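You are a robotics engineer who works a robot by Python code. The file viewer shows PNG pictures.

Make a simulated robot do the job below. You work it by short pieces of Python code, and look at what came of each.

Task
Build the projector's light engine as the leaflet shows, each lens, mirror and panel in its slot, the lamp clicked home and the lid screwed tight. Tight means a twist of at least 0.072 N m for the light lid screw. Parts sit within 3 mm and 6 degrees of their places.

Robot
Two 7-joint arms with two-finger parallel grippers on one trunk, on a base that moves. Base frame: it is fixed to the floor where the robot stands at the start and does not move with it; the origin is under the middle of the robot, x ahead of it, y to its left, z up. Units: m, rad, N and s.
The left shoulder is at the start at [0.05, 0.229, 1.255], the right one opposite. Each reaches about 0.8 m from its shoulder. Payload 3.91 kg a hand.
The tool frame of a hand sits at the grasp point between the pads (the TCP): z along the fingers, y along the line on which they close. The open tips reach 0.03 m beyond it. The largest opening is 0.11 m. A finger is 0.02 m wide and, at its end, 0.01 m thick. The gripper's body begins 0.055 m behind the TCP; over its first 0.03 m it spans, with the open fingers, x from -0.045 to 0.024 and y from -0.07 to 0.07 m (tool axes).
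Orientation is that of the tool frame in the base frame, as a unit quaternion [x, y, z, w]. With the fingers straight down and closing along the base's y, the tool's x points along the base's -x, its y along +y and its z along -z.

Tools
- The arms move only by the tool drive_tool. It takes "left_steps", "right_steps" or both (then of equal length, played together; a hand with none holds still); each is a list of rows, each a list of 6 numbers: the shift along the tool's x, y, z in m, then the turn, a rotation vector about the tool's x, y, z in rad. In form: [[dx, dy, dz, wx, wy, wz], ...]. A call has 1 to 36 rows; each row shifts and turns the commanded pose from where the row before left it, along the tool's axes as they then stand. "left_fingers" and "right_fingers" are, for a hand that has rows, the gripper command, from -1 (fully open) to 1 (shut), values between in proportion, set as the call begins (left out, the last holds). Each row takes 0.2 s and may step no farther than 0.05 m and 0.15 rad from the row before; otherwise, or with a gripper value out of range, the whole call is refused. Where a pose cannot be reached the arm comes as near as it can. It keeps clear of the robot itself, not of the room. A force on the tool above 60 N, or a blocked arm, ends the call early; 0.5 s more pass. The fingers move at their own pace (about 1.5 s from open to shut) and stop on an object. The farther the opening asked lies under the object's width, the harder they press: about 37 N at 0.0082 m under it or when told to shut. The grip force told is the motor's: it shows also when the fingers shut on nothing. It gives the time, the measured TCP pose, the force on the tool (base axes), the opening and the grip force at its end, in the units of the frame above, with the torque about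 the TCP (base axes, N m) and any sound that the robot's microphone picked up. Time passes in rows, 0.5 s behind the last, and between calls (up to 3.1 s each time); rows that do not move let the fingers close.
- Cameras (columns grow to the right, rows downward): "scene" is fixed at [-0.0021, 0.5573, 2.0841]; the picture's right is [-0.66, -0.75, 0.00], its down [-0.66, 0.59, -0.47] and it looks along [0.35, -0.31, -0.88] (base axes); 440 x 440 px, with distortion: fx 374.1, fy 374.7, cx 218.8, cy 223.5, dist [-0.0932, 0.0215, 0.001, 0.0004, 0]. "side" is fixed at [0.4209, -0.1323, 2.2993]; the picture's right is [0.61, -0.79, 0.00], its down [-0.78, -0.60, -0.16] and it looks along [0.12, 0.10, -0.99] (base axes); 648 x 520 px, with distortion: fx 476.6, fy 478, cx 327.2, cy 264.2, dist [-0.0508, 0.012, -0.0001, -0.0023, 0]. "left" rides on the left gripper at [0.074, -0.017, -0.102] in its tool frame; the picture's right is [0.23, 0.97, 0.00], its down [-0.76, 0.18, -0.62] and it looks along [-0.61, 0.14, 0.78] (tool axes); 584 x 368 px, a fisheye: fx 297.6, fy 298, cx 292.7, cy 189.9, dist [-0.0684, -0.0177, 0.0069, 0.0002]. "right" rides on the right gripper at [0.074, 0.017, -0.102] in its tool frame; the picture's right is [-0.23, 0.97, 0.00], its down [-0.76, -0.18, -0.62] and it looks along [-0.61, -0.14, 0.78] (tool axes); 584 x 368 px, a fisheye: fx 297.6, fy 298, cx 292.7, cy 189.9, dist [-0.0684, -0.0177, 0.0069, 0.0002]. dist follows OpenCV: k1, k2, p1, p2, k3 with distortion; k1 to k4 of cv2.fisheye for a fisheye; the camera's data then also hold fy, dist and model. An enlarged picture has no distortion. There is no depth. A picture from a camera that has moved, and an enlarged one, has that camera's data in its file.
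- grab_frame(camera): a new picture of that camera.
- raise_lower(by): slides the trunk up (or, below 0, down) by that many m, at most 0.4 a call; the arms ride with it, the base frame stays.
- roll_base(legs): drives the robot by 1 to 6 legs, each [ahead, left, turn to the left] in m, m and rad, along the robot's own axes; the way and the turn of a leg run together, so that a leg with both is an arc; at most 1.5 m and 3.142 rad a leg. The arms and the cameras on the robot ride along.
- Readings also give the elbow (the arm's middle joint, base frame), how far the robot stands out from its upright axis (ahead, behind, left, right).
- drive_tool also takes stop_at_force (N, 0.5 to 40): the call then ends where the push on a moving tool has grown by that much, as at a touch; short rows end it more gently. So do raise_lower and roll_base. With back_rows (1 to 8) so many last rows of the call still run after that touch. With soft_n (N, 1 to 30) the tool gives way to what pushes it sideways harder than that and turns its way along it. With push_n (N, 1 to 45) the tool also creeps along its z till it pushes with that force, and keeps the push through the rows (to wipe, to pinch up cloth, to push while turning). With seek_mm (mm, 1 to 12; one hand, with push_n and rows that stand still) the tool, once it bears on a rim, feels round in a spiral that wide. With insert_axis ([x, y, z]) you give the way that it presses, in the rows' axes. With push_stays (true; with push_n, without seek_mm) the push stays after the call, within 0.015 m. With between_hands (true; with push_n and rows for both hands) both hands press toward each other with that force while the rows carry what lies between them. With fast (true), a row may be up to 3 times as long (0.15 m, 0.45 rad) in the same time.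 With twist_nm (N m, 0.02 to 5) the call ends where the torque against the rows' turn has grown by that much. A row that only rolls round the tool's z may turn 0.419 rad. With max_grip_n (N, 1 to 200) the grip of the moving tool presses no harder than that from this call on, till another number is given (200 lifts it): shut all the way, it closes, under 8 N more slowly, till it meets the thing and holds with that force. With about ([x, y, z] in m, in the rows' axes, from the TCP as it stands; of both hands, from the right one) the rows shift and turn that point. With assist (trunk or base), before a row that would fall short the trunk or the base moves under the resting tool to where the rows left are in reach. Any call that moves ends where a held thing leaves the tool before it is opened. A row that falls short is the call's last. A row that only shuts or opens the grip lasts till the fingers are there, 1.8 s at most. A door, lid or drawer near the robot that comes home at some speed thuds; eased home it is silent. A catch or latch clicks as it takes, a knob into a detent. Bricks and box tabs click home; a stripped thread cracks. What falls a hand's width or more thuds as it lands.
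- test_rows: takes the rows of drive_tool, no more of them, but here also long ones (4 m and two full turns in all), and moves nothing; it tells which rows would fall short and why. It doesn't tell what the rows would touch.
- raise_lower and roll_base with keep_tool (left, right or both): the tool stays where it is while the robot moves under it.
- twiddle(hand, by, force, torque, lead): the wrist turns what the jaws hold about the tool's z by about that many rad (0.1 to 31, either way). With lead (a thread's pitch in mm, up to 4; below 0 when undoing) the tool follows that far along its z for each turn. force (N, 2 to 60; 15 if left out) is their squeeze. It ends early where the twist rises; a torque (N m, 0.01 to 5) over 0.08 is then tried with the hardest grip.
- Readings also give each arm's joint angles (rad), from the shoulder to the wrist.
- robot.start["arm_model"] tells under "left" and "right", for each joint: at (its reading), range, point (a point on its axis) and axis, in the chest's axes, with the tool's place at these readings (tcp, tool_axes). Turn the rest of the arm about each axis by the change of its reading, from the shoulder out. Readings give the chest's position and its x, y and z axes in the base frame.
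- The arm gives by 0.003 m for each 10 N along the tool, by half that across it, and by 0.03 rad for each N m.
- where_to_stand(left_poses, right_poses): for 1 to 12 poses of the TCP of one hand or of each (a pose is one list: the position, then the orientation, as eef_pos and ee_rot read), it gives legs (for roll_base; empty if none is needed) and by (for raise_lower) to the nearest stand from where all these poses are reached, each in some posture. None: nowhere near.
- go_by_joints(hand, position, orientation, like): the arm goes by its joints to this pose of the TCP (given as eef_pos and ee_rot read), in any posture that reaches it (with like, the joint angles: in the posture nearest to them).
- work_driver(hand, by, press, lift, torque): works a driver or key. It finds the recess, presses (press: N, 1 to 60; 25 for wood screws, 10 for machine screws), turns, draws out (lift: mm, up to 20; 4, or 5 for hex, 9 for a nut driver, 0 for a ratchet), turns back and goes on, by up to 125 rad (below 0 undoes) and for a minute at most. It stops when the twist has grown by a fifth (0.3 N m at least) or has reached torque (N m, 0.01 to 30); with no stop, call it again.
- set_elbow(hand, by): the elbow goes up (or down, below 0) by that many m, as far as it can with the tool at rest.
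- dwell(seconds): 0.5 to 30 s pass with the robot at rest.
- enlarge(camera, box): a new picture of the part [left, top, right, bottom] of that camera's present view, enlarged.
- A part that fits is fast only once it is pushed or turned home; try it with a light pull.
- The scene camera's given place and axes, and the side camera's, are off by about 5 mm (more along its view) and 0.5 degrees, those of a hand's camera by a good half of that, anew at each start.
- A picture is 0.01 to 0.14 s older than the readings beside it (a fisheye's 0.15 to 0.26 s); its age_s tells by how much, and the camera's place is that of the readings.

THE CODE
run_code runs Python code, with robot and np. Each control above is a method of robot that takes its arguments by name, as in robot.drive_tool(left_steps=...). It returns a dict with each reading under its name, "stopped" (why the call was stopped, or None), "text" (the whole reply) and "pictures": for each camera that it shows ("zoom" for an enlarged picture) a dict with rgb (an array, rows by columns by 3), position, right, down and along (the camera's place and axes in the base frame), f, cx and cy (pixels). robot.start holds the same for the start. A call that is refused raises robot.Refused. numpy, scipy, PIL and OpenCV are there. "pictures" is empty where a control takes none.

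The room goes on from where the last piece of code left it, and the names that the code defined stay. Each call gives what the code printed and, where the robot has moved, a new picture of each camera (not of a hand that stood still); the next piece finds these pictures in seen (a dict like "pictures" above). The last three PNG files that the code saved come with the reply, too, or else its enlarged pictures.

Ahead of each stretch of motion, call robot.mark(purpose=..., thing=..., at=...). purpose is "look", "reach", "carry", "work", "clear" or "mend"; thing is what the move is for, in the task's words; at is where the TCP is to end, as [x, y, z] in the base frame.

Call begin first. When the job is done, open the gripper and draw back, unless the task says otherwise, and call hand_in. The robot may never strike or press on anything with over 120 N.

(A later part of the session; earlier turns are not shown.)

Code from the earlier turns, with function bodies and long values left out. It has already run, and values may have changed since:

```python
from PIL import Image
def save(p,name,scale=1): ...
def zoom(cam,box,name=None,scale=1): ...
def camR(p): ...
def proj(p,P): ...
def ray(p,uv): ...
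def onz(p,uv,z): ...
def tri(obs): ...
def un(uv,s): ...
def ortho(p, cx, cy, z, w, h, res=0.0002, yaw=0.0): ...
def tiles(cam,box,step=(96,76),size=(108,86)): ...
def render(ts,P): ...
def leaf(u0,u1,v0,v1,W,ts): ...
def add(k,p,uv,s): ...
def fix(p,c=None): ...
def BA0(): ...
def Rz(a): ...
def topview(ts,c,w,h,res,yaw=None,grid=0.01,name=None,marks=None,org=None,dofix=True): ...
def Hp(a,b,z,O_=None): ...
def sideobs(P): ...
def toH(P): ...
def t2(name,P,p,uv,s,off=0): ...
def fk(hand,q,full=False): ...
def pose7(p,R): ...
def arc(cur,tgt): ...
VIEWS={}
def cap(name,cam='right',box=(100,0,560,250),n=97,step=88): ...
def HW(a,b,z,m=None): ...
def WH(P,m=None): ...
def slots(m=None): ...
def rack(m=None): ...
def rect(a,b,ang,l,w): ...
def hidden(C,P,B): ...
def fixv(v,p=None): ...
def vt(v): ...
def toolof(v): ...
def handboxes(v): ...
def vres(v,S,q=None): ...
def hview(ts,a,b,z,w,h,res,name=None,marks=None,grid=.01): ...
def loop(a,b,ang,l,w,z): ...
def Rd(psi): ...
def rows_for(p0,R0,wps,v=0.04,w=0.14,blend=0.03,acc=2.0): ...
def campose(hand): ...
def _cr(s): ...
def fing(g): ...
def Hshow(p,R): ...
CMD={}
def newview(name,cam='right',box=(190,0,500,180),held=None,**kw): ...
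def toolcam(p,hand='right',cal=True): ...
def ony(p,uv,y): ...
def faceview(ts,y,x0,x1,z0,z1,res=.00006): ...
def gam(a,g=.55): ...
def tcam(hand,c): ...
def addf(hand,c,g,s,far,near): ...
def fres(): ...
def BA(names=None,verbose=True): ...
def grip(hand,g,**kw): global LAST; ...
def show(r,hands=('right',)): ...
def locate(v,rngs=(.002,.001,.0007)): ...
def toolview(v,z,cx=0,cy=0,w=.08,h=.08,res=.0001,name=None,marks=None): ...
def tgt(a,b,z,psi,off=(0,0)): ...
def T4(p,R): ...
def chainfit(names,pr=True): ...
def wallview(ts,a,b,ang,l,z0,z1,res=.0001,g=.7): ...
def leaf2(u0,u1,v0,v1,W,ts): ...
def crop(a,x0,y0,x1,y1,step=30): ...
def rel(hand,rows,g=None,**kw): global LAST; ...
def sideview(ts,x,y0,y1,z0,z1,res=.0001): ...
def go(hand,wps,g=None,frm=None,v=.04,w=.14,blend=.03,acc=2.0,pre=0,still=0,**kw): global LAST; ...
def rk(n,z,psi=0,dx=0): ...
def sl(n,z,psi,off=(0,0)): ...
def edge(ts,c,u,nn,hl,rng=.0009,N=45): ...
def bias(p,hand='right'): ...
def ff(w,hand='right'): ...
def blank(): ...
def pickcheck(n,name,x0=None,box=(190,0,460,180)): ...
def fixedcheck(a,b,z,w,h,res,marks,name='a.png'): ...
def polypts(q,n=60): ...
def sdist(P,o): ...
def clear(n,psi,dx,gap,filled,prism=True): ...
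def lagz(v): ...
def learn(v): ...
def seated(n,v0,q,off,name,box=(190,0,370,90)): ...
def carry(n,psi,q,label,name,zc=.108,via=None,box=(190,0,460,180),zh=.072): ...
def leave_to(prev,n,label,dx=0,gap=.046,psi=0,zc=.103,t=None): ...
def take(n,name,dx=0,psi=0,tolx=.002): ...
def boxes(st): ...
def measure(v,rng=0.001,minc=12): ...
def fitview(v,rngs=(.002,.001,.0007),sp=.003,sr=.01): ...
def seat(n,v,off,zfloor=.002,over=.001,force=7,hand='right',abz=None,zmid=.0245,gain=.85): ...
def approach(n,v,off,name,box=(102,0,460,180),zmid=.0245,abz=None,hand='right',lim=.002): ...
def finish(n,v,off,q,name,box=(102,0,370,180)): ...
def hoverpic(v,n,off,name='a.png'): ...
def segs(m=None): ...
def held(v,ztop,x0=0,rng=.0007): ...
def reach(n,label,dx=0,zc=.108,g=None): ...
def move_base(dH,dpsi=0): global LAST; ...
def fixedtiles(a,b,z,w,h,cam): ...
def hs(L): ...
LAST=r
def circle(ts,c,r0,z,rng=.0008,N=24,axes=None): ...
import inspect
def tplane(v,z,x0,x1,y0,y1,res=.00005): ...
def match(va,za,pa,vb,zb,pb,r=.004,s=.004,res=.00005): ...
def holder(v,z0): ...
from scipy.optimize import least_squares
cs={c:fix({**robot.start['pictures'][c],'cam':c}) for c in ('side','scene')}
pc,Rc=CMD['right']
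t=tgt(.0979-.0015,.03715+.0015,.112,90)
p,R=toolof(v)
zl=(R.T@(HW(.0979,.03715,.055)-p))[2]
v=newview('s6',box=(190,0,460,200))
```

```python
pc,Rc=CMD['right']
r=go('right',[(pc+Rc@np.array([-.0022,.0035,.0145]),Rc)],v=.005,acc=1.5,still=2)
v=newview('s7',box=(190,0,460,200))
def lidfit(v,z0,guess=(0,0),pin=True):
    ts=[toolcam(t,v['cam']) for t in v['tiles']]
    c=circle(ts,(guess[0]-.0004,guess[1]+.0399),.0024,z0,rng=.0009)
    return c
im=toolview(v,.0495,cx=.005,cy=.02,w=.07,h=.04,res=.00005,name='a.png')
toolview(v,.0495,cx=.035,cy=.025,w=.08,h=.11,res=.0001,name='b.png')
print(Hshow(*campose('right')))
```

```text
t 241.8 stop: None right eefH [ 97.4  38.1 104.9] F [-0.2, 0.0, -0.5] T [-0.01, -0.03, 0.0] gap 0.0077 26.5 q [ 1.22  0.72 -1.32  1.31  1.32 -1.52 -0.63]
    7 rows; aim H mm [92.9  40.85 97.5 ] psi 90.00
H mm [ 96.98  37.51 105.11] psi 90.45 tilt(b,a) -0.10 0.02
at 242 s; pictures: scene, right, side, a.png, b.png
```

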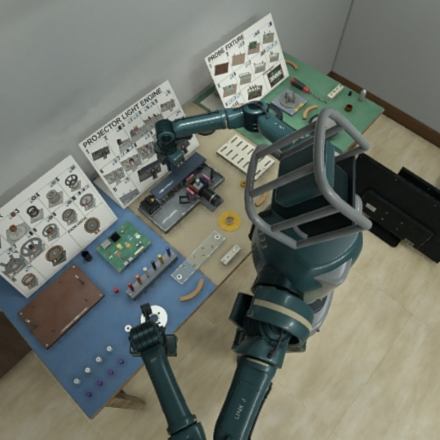

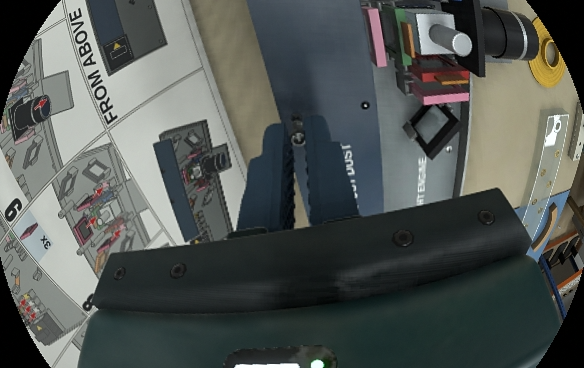

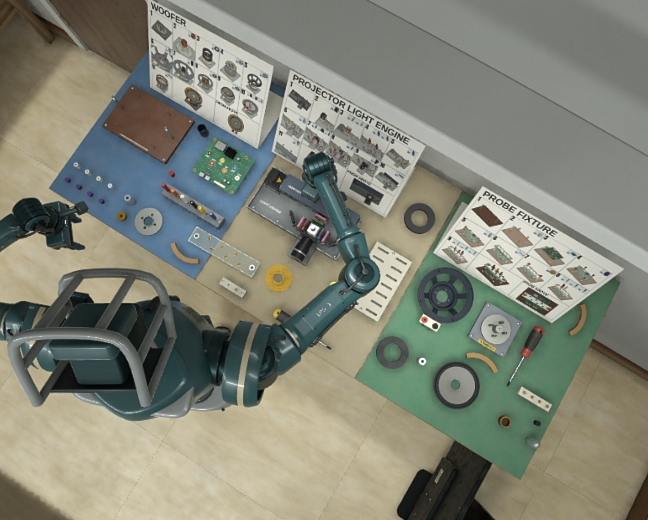

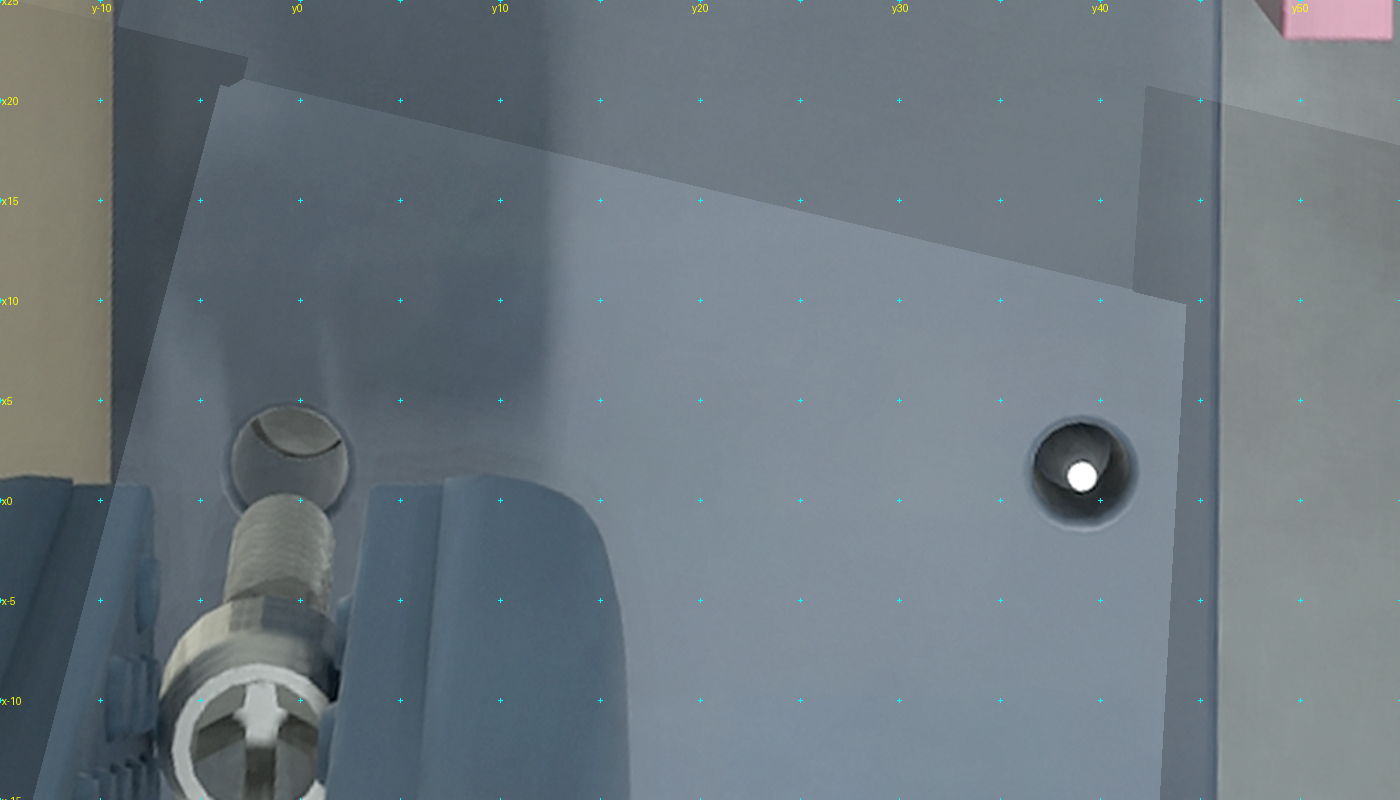

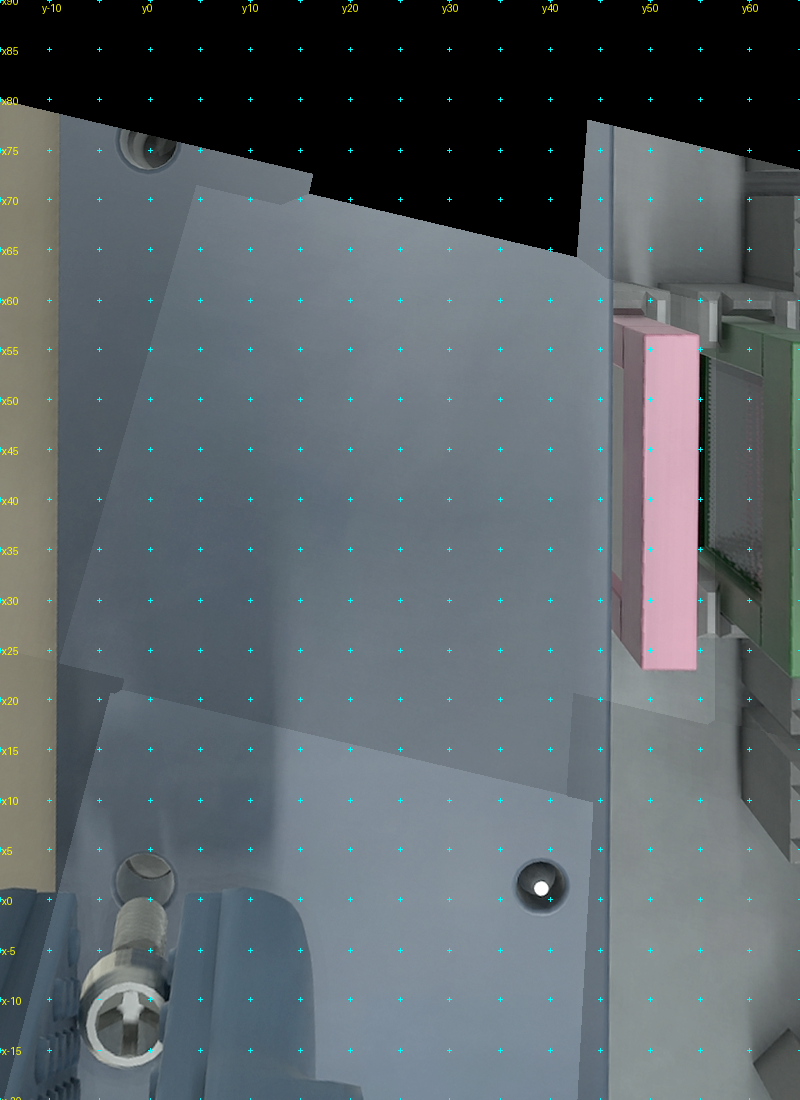

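```python
pc,Rc=CMD['right']
r=go('right',[(pc+Rc@np.array([.0013,-.0001,.0036]),Rc)],v=.002,acc=1,still=2)
v=newview('s8',box=(190,0,460,200))
def lidz(v,z0,ref='s7',zr=.0495,zt=.0508,g=(0,0)):
    # depth of lid top from the spacing of pin hole and pink/edges: use pin hole and far screw hole
    R=VIEWS[ref]; ts=[toolcam(t,v['cam']) for t in v['tiles']]
    pin,q=match(R,zr,(.00145,.03915),v,z0,(g[0],g[1]+.0399),r=.0035)
    ye=[edge(ts,(x,g[1]-.0089,z0),(1,0,0),(0,1,0),.003,.002)[0]+g[1]-.0089 for x in (.03,.04,.05)]
    yf=[edge(ts,(x,g[1]+.0465,z0),(1,0,0),(0,1,0),.003,.0015)[0]+g[1]+.0465 for x in (.0,.01)]
    print('pin',np.round(pin*1000,2),round(q,2),'edges',np.round(np.array(ye)*1000,2),np.round(np.array(yf)*1000,2),'pin-edge',round((pin[1]-np.mean(ye))*1000,2))
lidz(VIEWS['s7'],.0508,g=(.001,-.0005))
for z in (.047,.048): lidz(v,z,g=(0,-.0005))
im=toolview(v,.0475,cx=.0,cy=.0,w=.025,h=.03,res=.00003,name='a.png')
print(Hshow(*campose('right')))
```

```text
t 242.9 stop: None right eefH [ 97.9  36.5 100.4] F [0.4, 0.5, 0.3] T [0.01, 0.01, 0.02] gap 0.0077 26.1 q [ 1.23  0.72 -1.35  1.31  1.33 -1.49 -0.63]
    5 rows; aim H mm [93.   39.55 93.9 ] psi 90.00
pin [ 0.85 39.35] 1.0 edges [-9.54 -9.5  -9.45] [46.21 46.26] pin-edge 48.85
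pin [-0.3 39.6] 0.99 edges [-9.55 -9.51 -9.45] [46.47 46.53] pin-edge 49.1
pin [-0.8  39.75] 0.99 edges [-9.71 -9.64 -9.61] [46.69 46.76] pin-edge 49.41
H mm [ 97.4   37.82 101.45] psi 90.40 tilt(b,a) -0.19 0.27
at 243 s; pictures: scene, right, side, a.png
```

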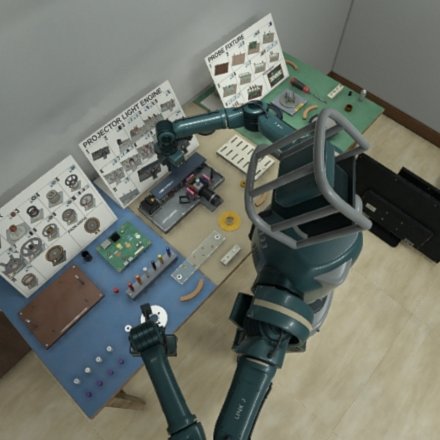

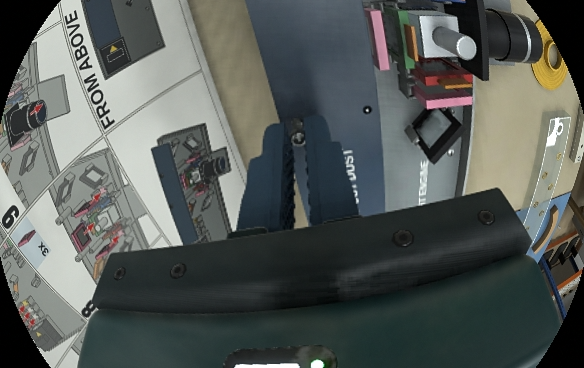

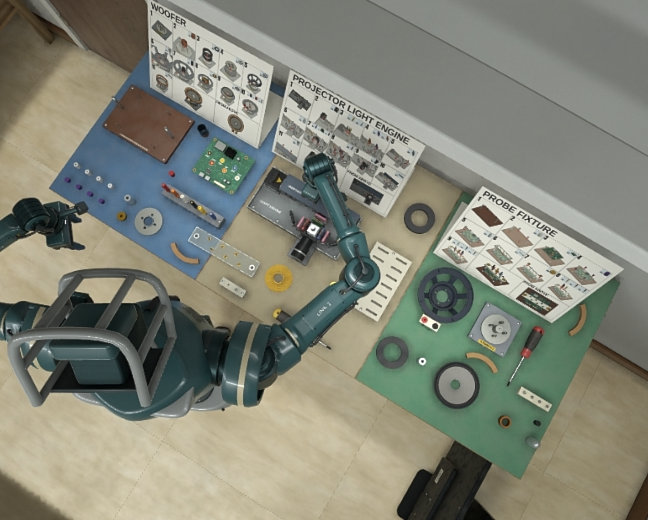

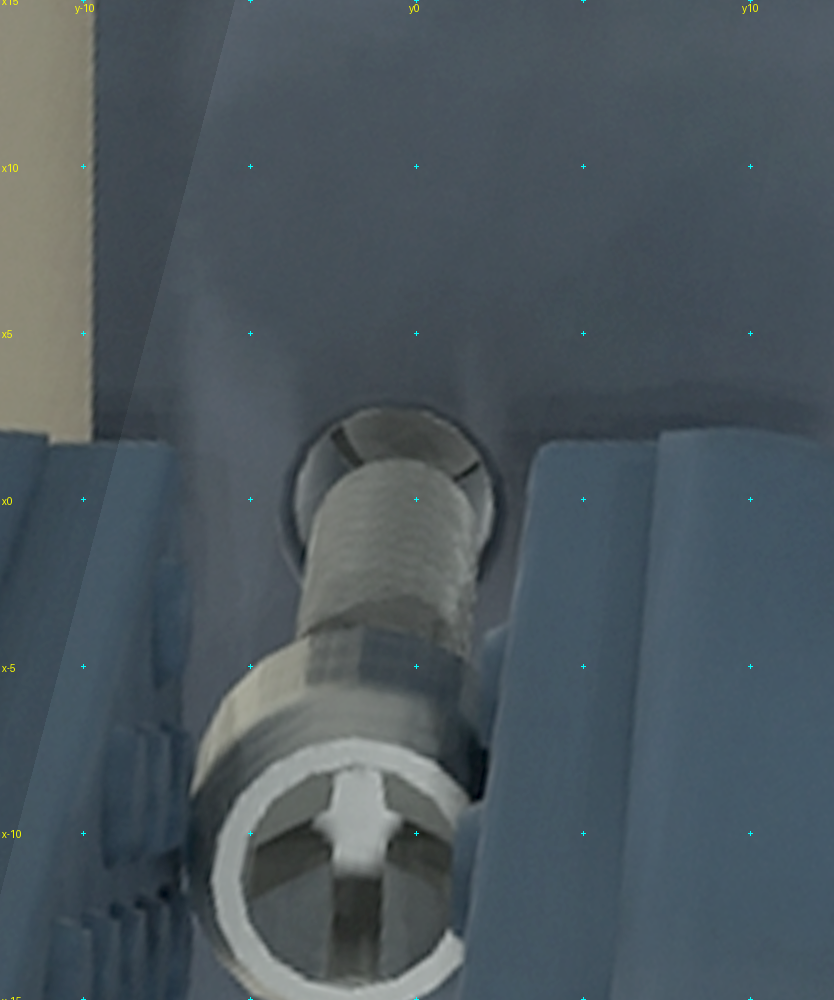

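```python
pc,Rc=CMD['right']
P0=(pc+Rc@np.array([.0005,0,0]),Rc)
r=go('right',[(P0[0]+[0,0,-.0006],Rc),(P0[0]+[0,0,-.0105],Rc)],v=.0016,blend=.0003,acc=1,stop_at_force=3.5)
v=newview('s9',box=(190,0,460,200))
for z in (.037,.040): lidz(v,z,g=(0,-.0005))
im=toolview(v,.039,cx=.0,cy=.0,w=.025,h=.03,res=.00003,name='a.png')
print(Hshow(*campose('right')))
```

```text
t 244.8 stop: None right eefH [97.8 37.  90.5] F [2.0, -2.0, -2.1] T [0.02, -0.06, -0.02] gap 0.0077 26.3 q [ 1.22  0.72 -1.36  1.3   1.32 -1.47 -0.64]
    8 rows; aim H mm [93.   39.05 83.4 ] psi 90.00
pin [-1.   40.45] 0.85 edges [-8.64 -8.63 -8.63] [47.31 47.35] pin-edge 49.08
pin [-2.55 41.05] 0.84 edges [-9.13 -9.11 -9.1 ] [46.73 46.38] pin-edge 50.16
H mm [97.33 36.54 91.4 ] psi 90.36 tilt(b,a) -0.35 0.04
at 245 s; pictures: scene, right, side, a.png
```

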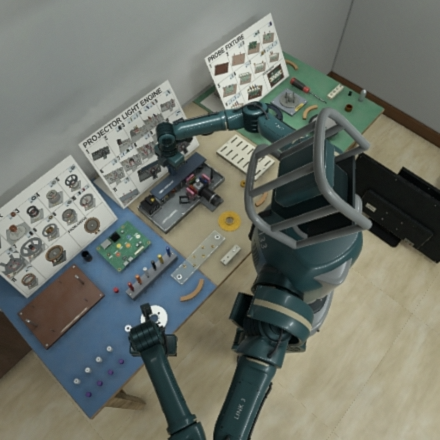

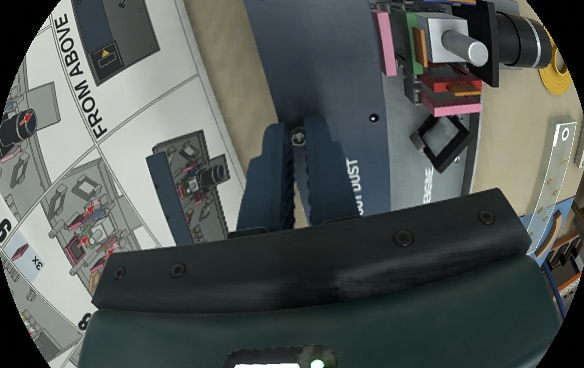

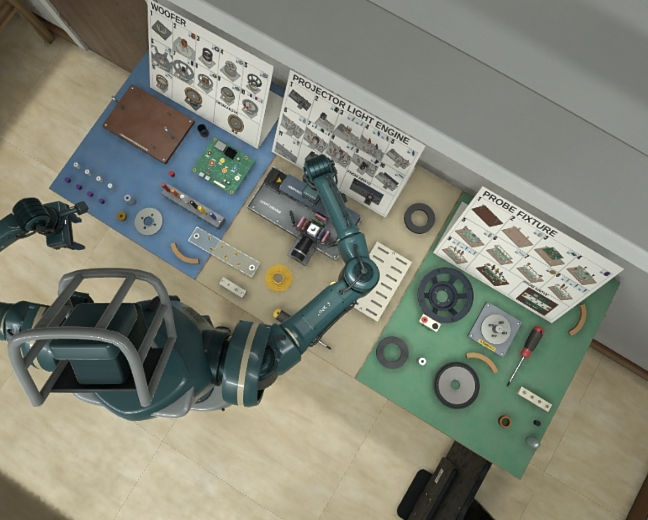

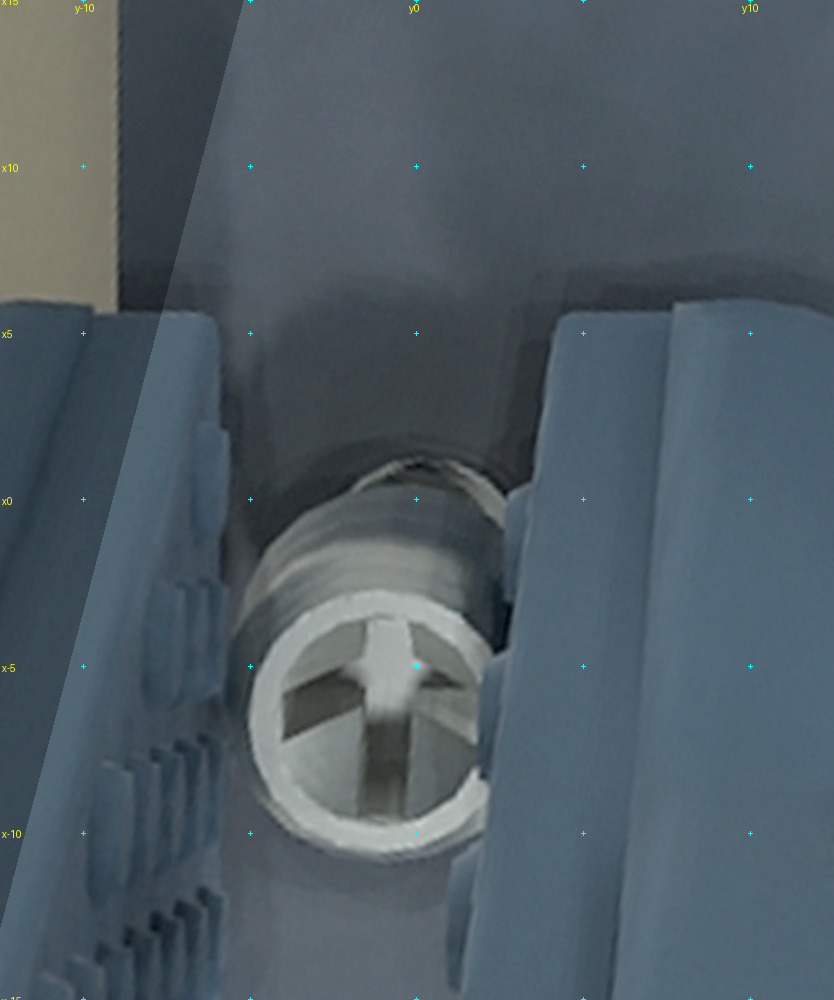

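```python
r=robot.dwell(seconds=1.0); LAST=r; show(r)
blank()
```

```text
t 245.8 stop: None right eefH [97.8 37.  90.5] F [2.3, -1.3, -2.2] T [-0.04, -0.07, 0.03] gap 0.0077 26.3 q [ 1.22  0.72 -1.36  1.3   1.32 -1.47 -0.63]
at 246 s; pictures: scene, side, a.png
```

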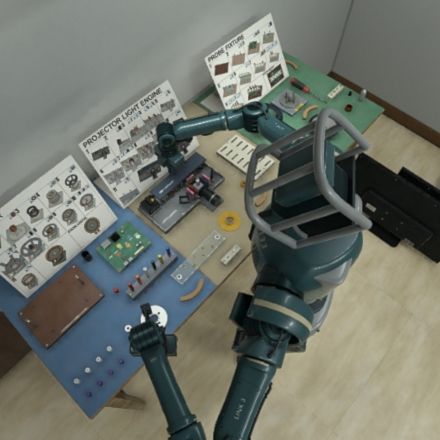

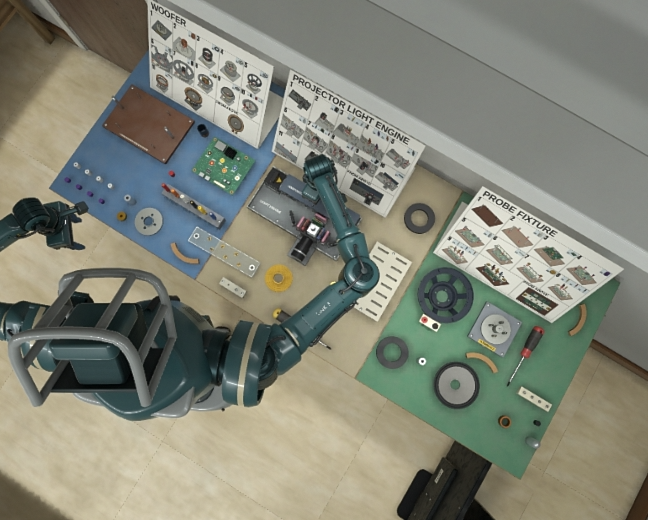

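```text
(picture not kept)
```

```python
pc,Rc=CMD['right']
robot.mark(purpose='work',thing='lid screw',at=[float(x) for x in HW(.0979,.03715,.086)])
r=go('right',[(pc+[0.0003,-0.0002,-.0028],Rc)],v=.001,acc=1,stop_at_force=5)
v=newview('s10',box=(190,0,460,200))
def lidz2(v,z0):
    ts=[toolcam(t,v['cam']) for t in v['tiles']]
    ye=np.mean([edge(ts,(x,-.0089,z0),(1,0,0),(0,1,0),.003,.002)[0]-.0089 for x in (.03,.04,.05)])
    yf=np.mean([edge(ts,(x,.047,z0),(1,0,0),(0,1,0),.003,.0015)[0]+.047 for x in (.0,.01)])
    z=(z0+.1025)*.05575/(yf-ye)-.1025; print('lid z_tool',round(z*1000,2),'edge y',round(ye*1000,2)); return z
for n,z in (('s8',.046),('s9',.0365),('s10',.035)): zl=lidz2(VIEWS[n],z)
Image.fromarray(np.hstack([np.array(toolview(VIEWS[n],.0272,cx=.003,cy=.0,w=.02,h=.025,res=.00004)) for n in ('s8','s9','s10')])).save('a.png')
print(Hshow(*campose('right')))
```

```text
t 247.3 stop: stopped in row 4 (right hand): the force on the tool changed by as much as was asked; the commanded pose now lies on the row's line, as far along as the tool got right eefH [97.7 36.9 90.5] F [2.7, 0.8, -0.9] T [0.0, -0.09, 0.04] gap 0.0077 25.8 q [ 1.21  0.72 -1.36  1.3   1.31 -1.47 -0.63]
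    stopped in row 4 (right hand): the force on the tool changed by as much as was asked; the commanded pose now lies on the row's line, as far along as the tool got
    4 rows; aim H mm [93.28 38.82 80.6 ] psi 90.00
lid z_tool 46.32 edge y -9.35
lid z_tool 35.31 edge y -8.56
lid z_tool 35.28 edge y -8.28
H mm [98.36 37.37 90.67] psi 90.46 tilt(b,a) -0.56 0.20
at 247 s; pictures: scene, side, a.png
```

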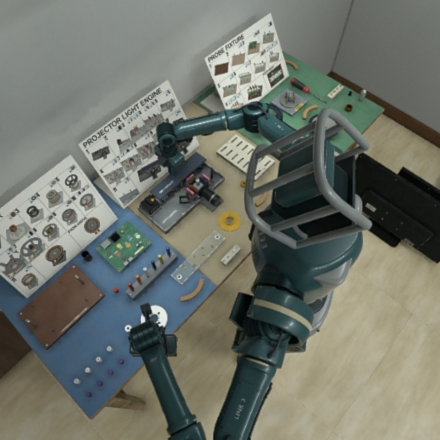

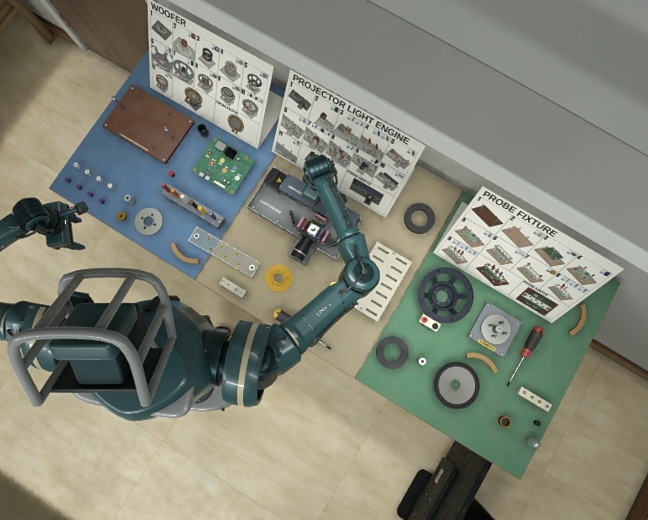

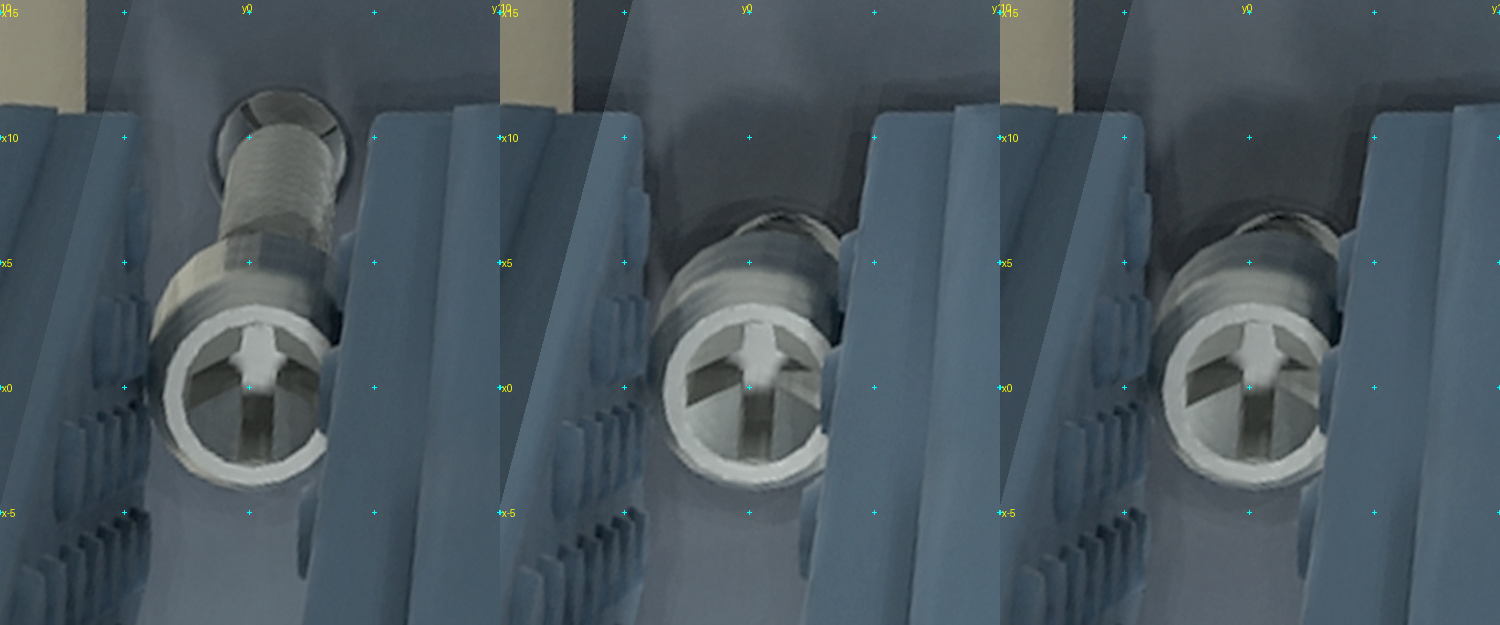

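```python
r=robot.twiddle(hand='right',by=6.3,force=15,torque=0.11,lead=0.8); LAST=r; CMD['right']=None; show(r)
print([l for l in r['text'].split('\n') if 'allow' in l])
v=newview('s11',box=(102,0,500,260))
print(Hshow(*campose('right')))
toolview(v,.0272,cx=.003,cy=.0,w=.03,h=.03,res=.00004,name='a.png')
toolview(v,.0345,cx=.01,cy=.0,w=.12,h=.12,res=.00012,name='b.png')
```

```text
t 263.8 stop: None right eefH [97.8 36.9 90.4] F [0.2, -0.8, 0.5] T [-0.01, 0.01, -0.03] gap 0.0149 0.0 q [ 0.82  0.49 -0.57  1.3   0.76 -1.82  2.33]
    fingers rolled: 6.301 | strokes: 3
[]
H mm [98.3  35.64 90.67] psi -91.38 tilt(b,a) -0.27 0.31
at 264 s; pictures: scene, right, side, a.png, b.png
```

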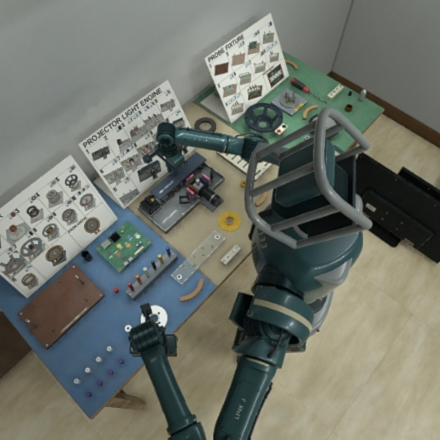

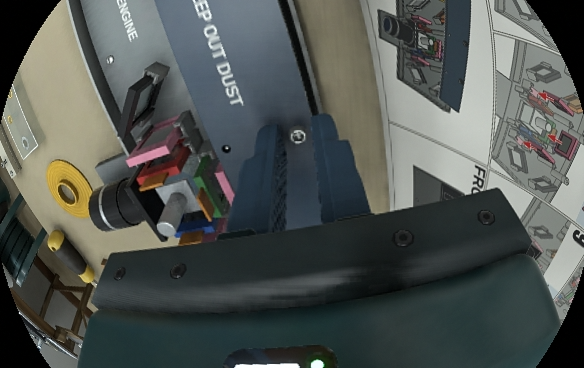

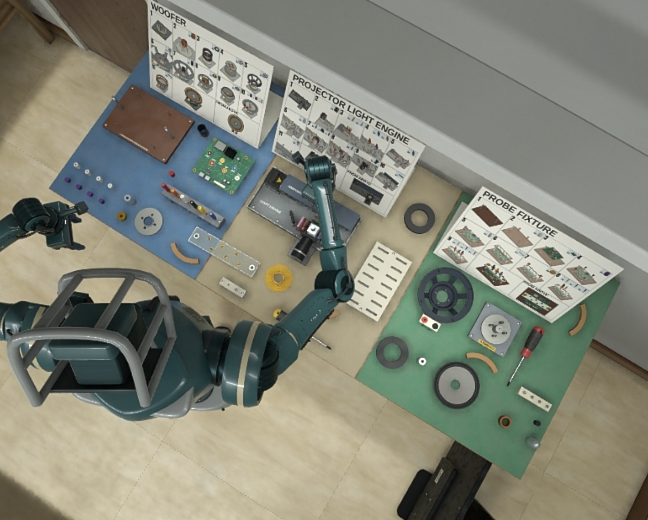

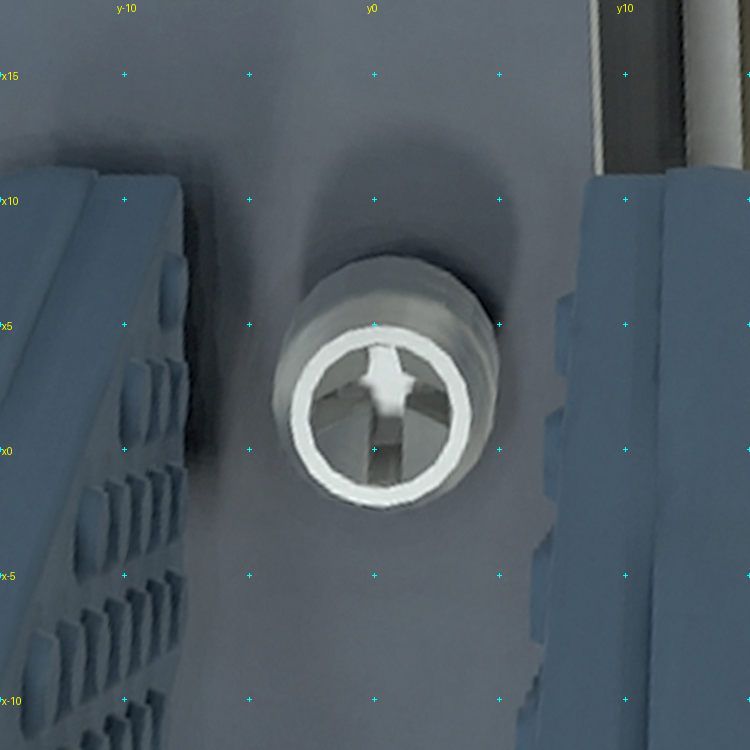

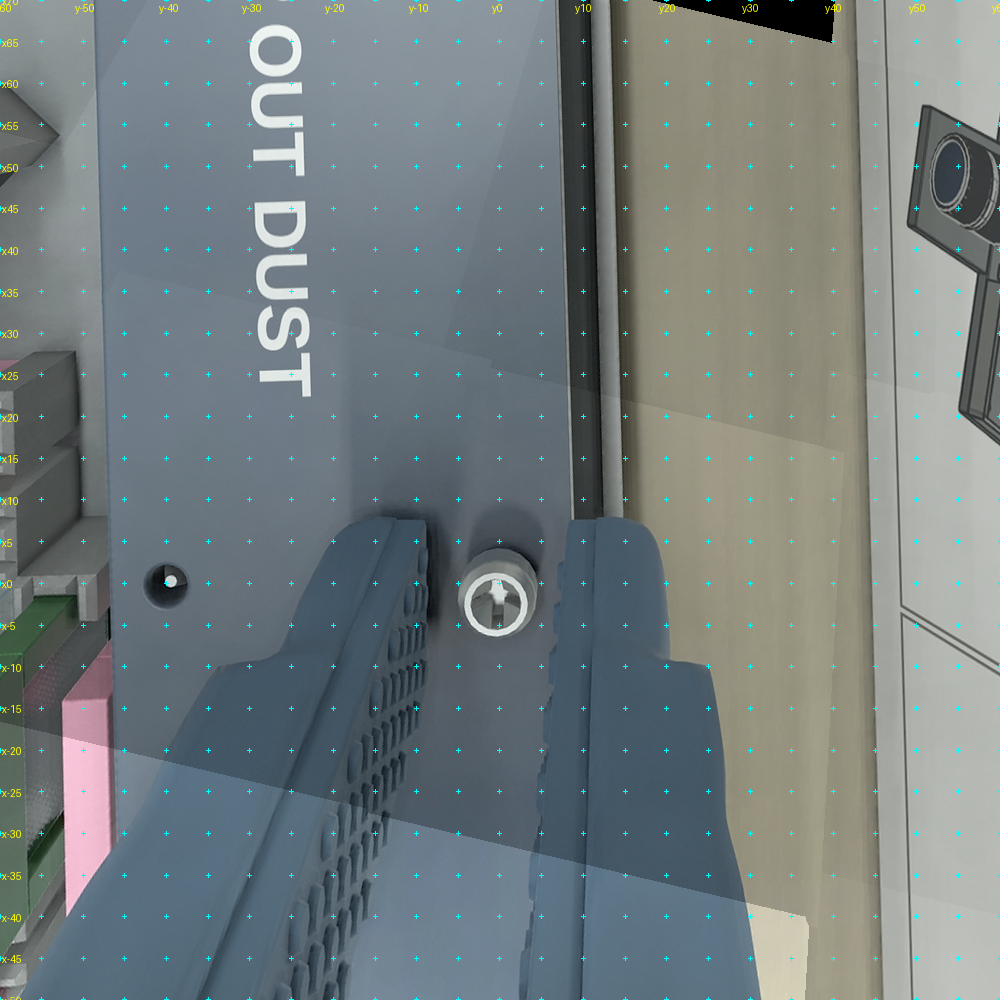

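```python
def lidpose(v,z0,sgn=1,pin0=None,verbose=True,xs=(.015,.03,.045,.06)):
    # sgn=+1: pin hole on +y side. returns lid z, pin centre, edge direction
    ts=[toolcam(t,v['cam']) for t in v['tiles']]
    def line(y0,xs,rng):
        pts=[(x,y0+edge(ts,(x,y0,z0),(1,0,0),(0,1,0),.002,rng)[0]) for x in xs]; return np.polyfit(*np.array(pts).T,1),np.array(pts)
    l1,p1=line(-sgn*.0085,xs,.0018); l2,p2=line(sgn*.047,(-.005,.005,.012),.0015)
    c=circle(ts,pin0,.0025,z0,rng=.0006)
    if verbose: print(np.round(p1[:,1]*1000,2),np.round(p2[:,1]*1000,2),'pin',np.round(c*1000,2),'ang',round(np.degrees(l1[0]),2),'pin-edge',round(abs(c[1]-np.polyval(l1,c[0]))*1000,2),'w',round(abs(np.mean(p2[:,1])-np.polyval(l1,.004))*1000,2))
    return l1,c
def headc(v,g,z=.0272):
    ts=[toolcam(t,v['cam']) for t in v['tiles']]; c=circle(ts,g,.0036,z,rng=.0003); print('  head',np.round(c*1000,2)); return c
lidpose(VIEWS['s7'],.0508,1,(.0009,.0394),xs=(.015,.03,.045,.06))
lidpose(VIEWS['s8'],.0463,1,(0,.0395))
lidpose(VIEWS['s10'],.0353,1,(0,.0402)); headc(VIEWS['s10'],(-.0003,.0002))
lidpose(VIEWS['s11'],.0345,-1,(-.0004,-.0401)); headc(VIEWS['s11'],(.00135,.00025))
Image.fromarray(np.hstack([np.array(toolview(VIEWS['s10'],.0353,cx=0,cy=.042,w=.016,h=.016,res=.00003)),np.array(toolview(VIEWS['s11'],.0345,cx=0,cy=-.042,w=.016,h=.016,res=.00003)),np.array(toolview(VIEWS['s11'],.0345,cx=0.015,cy=.008,w=.016,h=.016,res=.00003))])).save('a.png')
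```

```text
[-9.61 -9.55 -9.47 -9.4 ] [46.18 46.23 46.28] pin [ 0.68 39.35  2.63] ang 0.27 pin-edge 49.03 w 55.89
[-9.52 -9.44 -9.36 -9.29] [46.28 46.35 46.39] pin [-0.14 39.49  2.64] ang 0.3 pin-edge 49.09 w 55.92
[-8.37 -8.35 -8.31 -8.28] [47.4  47.44 47.45] pin [-0.38 40.49  2.58] ang 0.12 pin-edge 48.9 w 55.83
  head [-0.2   0.1   3.59]
[8.62 8.16 7.72 7.25] [-46.78 -46.7  -47.18] pin [ -0.3  -40.17   2.65] ang -1.74 pin-edge 49.25 w 55.84
  head [1.38 0.21 3.59]
at 264 s; pictures: a.png
```

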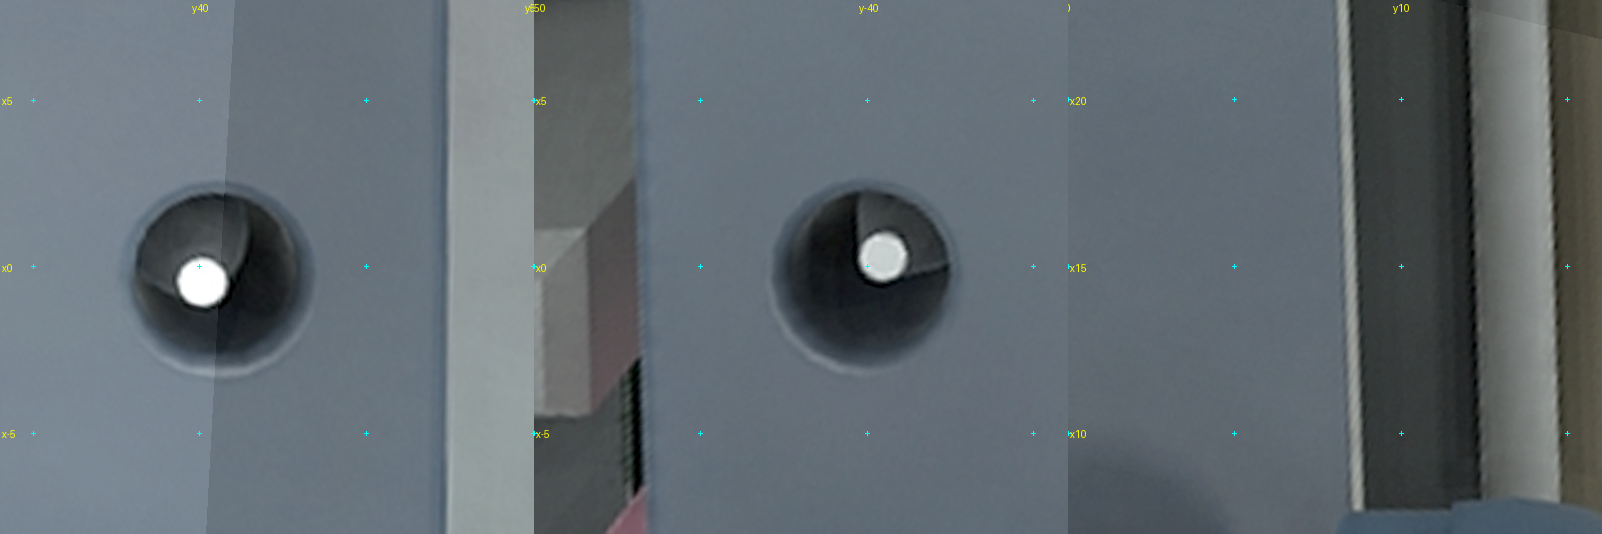

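```python
def ring(v,g,z,N=72):
    ts=[toolcam(t,v['cam']) for t in v['tiles']]
    co=circle(ts,g,.0036,z,rng=.0003,N=N); co=circle(ts,co[:2],co[2],z,rng=.00025,N=N); ci=circle(ts,co[:2],.0029,z,rng=.00025,N=N)
    return co,ci
for n,g,z in (('s1',(0,.0006),.0353),('s2',(.0007,.00085),.0286),('s3',(.0004,.0001),.0272),('s5',(-.0002,.0001),.0272),('s10',(-.0002,.0001),.0272),('s11',(.00138,.0002),.0272)):
    co,ci=ring(VIEWS[n],g,z); print(n,np.round(co*1000,3),np.round(ci*1000,3),round((co[2]+ci[2])*500,3))
blank()
```

```text
s1 [0.044 0.499 3.597] [0.049 0.499 2.879] 3.238
s2 [0.575 0.738 3.594] [0.579 0.737 2.876] 3.235
s3 [0.418 0.069 3.597] [0.424 0.07  2.879] 3.238
s5 [-0.397  0.252  3.683] [-0.277  0.145  2.886] 3.284
s10 [-0.199  0.103  3.588] [-0.195  0.12   2.871] 3.229
s11 [1.378 0.212 3.588] [1.379 0.209 2.868] 3.228
at 264 s; pictures: a.png
```

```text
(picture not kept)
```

```python
r=robot.twiddle(hand='right',by=31,force=15,torque=0.11,lead=1.0); LAST=r; CMD['right']=None; show(r)
v=newview('s12',box=(102,0,500,260))
print(Hshow(*campose('right')))
toolview(v,.0272,cx=.003,cy=.0,w=.03,h=.03,res=.00004,name='a.png')
toolview(v,.0315,cx=.01,cy=.0,w=.12,h=.12,res=.00012,name='b.png')
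```

```text
t 324.5 stop: None right eefH [98.1 37.1 86.8] F [0.1, -0.3, -0.7] T [-0.03, -0.03, -0.01] gap 0.0155 0.1 q [ 0.81 -0.27  0.57  1.29 -0.6  -1.88  2.75]
    fingers rolled: 20.071 | strokes: 7
H mm [96.61 35.73 87.63] psi -162.41 tilt(b,a) -0.11 0.67
at 325 s; pictures: scene, right, side, a.png, b.png
```

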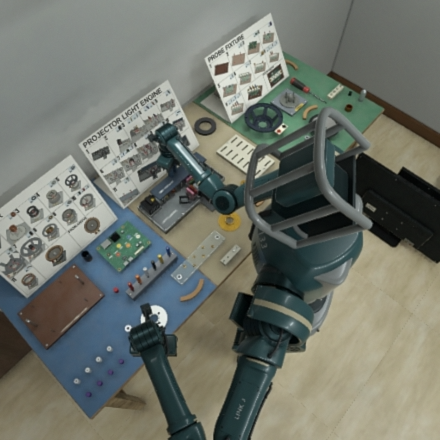

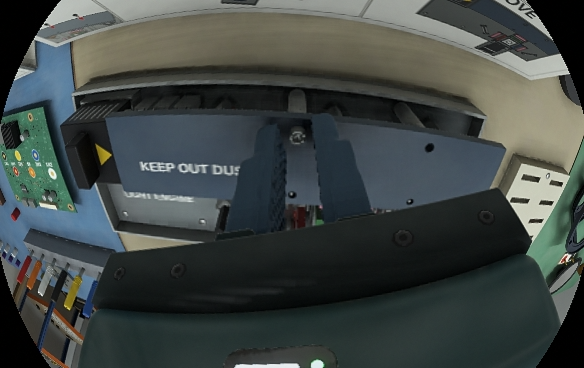

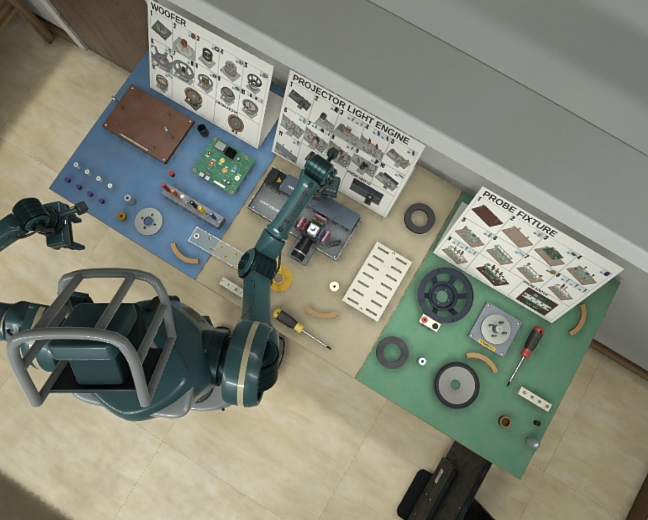

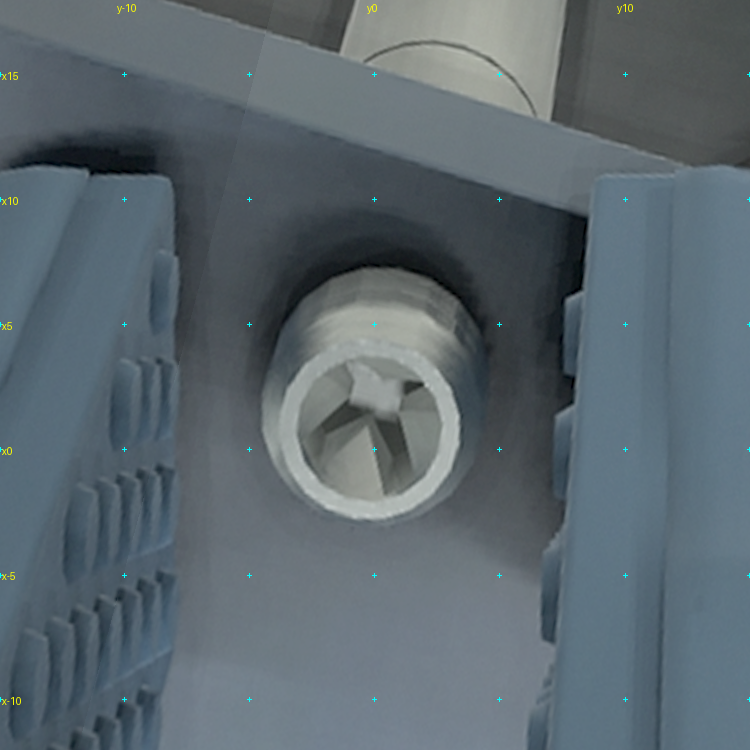

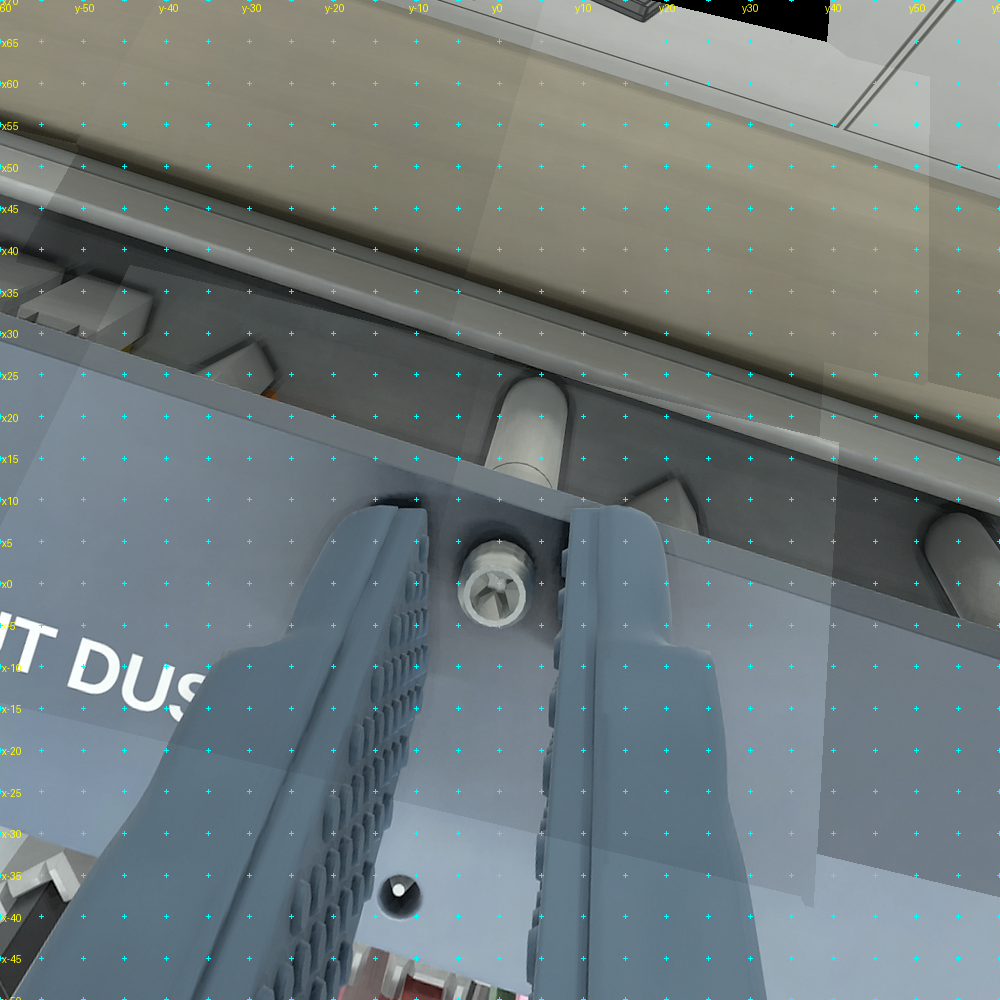

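```python
print(r['text']); print({k:r[k] for k in r if k not in('pictures','text') and not k.startswith('left')})
co,ci=ring(v,(.0008,-.0002),.0272); print(np.round(co*1000,3),np.round(ci*1000,3),(co[2]+ci[2])*500, 'z',(.1297*.003237/((co[2]+ci[2])/2)-.1025)*1000)
toolview(v,.0315,cx=-.01,cy=.03,w=.13,h=.09,res=.0001,name='b.png')
toolview(v,.029,cx=.001,cy=.0,w=.014,h=.014,res=.00002,name='a.png')
```

```text
time: 324.5
left_eef_pos: [0.2273, 0.5768, 1.0594]
left_ee_rot: [0.937, -0.349, 0.002, 0.001]
left_force: [0.1, 0.4, -0.9]
left_mean force: [0.09, -0.2, -0.03]
left_ft_torque: [-0.01, -0.03, 0.01]
left_finger_gap: 0.0663
left_finger_force: 0.1
left_joint angles: [1.981, 1.602, -2.009, 2.351, -1.6, 1.555, -0.45]
left_elbow: [-0.0711, 0.6349, 1.2519]
right_eef_pos: [0.7433, 0.1445, 0.9473]
right_ee_rot: [0.978, 0.208, 0.003, -0.006]
right_force: [0.1, -0.3, -0.7]
right_mean force: [0.24, 0.16, 0.05]
right_ft_torque: [-0.03, -0.03, -0.01]
right_finger_gap: 0.0155
right_finger_force: 0.1
right_joint angles: [0.81, -0.269, 0.574, 1.292, -0.599, -1.878, 2.747]
right_elbow: [0.4508, 0.1226, 1.0631]
trunk travel left (down, up): [-0.478, 0.025]
robot x, y, heading: [0.1346, 0.1286, 0.485]
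stands out: [0.644, 0.295, 0.602, 0.335]
chest position: [0.1315, 0.1304, 1.2582]
chest axes: [[0.8823, 0.4707, 0.0], [-0.4707, 0.8823, 0.0], [0.0, 0.0, 1.0]]
fingers rolled: 20.071
strokes: 7
{'stopped': None, 'time': 324.5, 'right_eef_pos': [0.7433, 0.1445, 0.9473], 'right_ee_rot': [0.978, 0.208, 0.003, -0.006], 'right_force': [0.1, -0.3, -0.7], 'right_mean force': [0.24, 0.16, 0.05], 'right_ft_torque': [-0.03, -0.03, -0.01], 'right_finger_gap': 0.0155, 'right_finger_force': 0.1, 'right_joint angles': [0.81, -0.269, 0.574, 1.292, -0.599, -1.878, 2.747], 'right_elbow': [0.4508, 0.1226, 1.0631], 'trunk travel left (down, up)': [-0.478, 0.025], 'robot x, y, heading': [0.1346, 0.1286, 0.485], 'stands out': [0.644, 0.295, 0.602, 0.335], 'chest position': [0.1315, 0.1304, 1.2582], 'chest axes': [[0.8823, 0.4707, 0.0], [-0.4707, 0.8823, 0.0], [0.0, 0.0, 1.0]], 'fingers rolled': 20.071, 'strokes': 7}
[ 0.869 -0.241  3.606] [ 0.875 -0.244  2.887] 3.246455856073396 z 26.822226641269417
at 325 s; pictures: b.png, a.png
```

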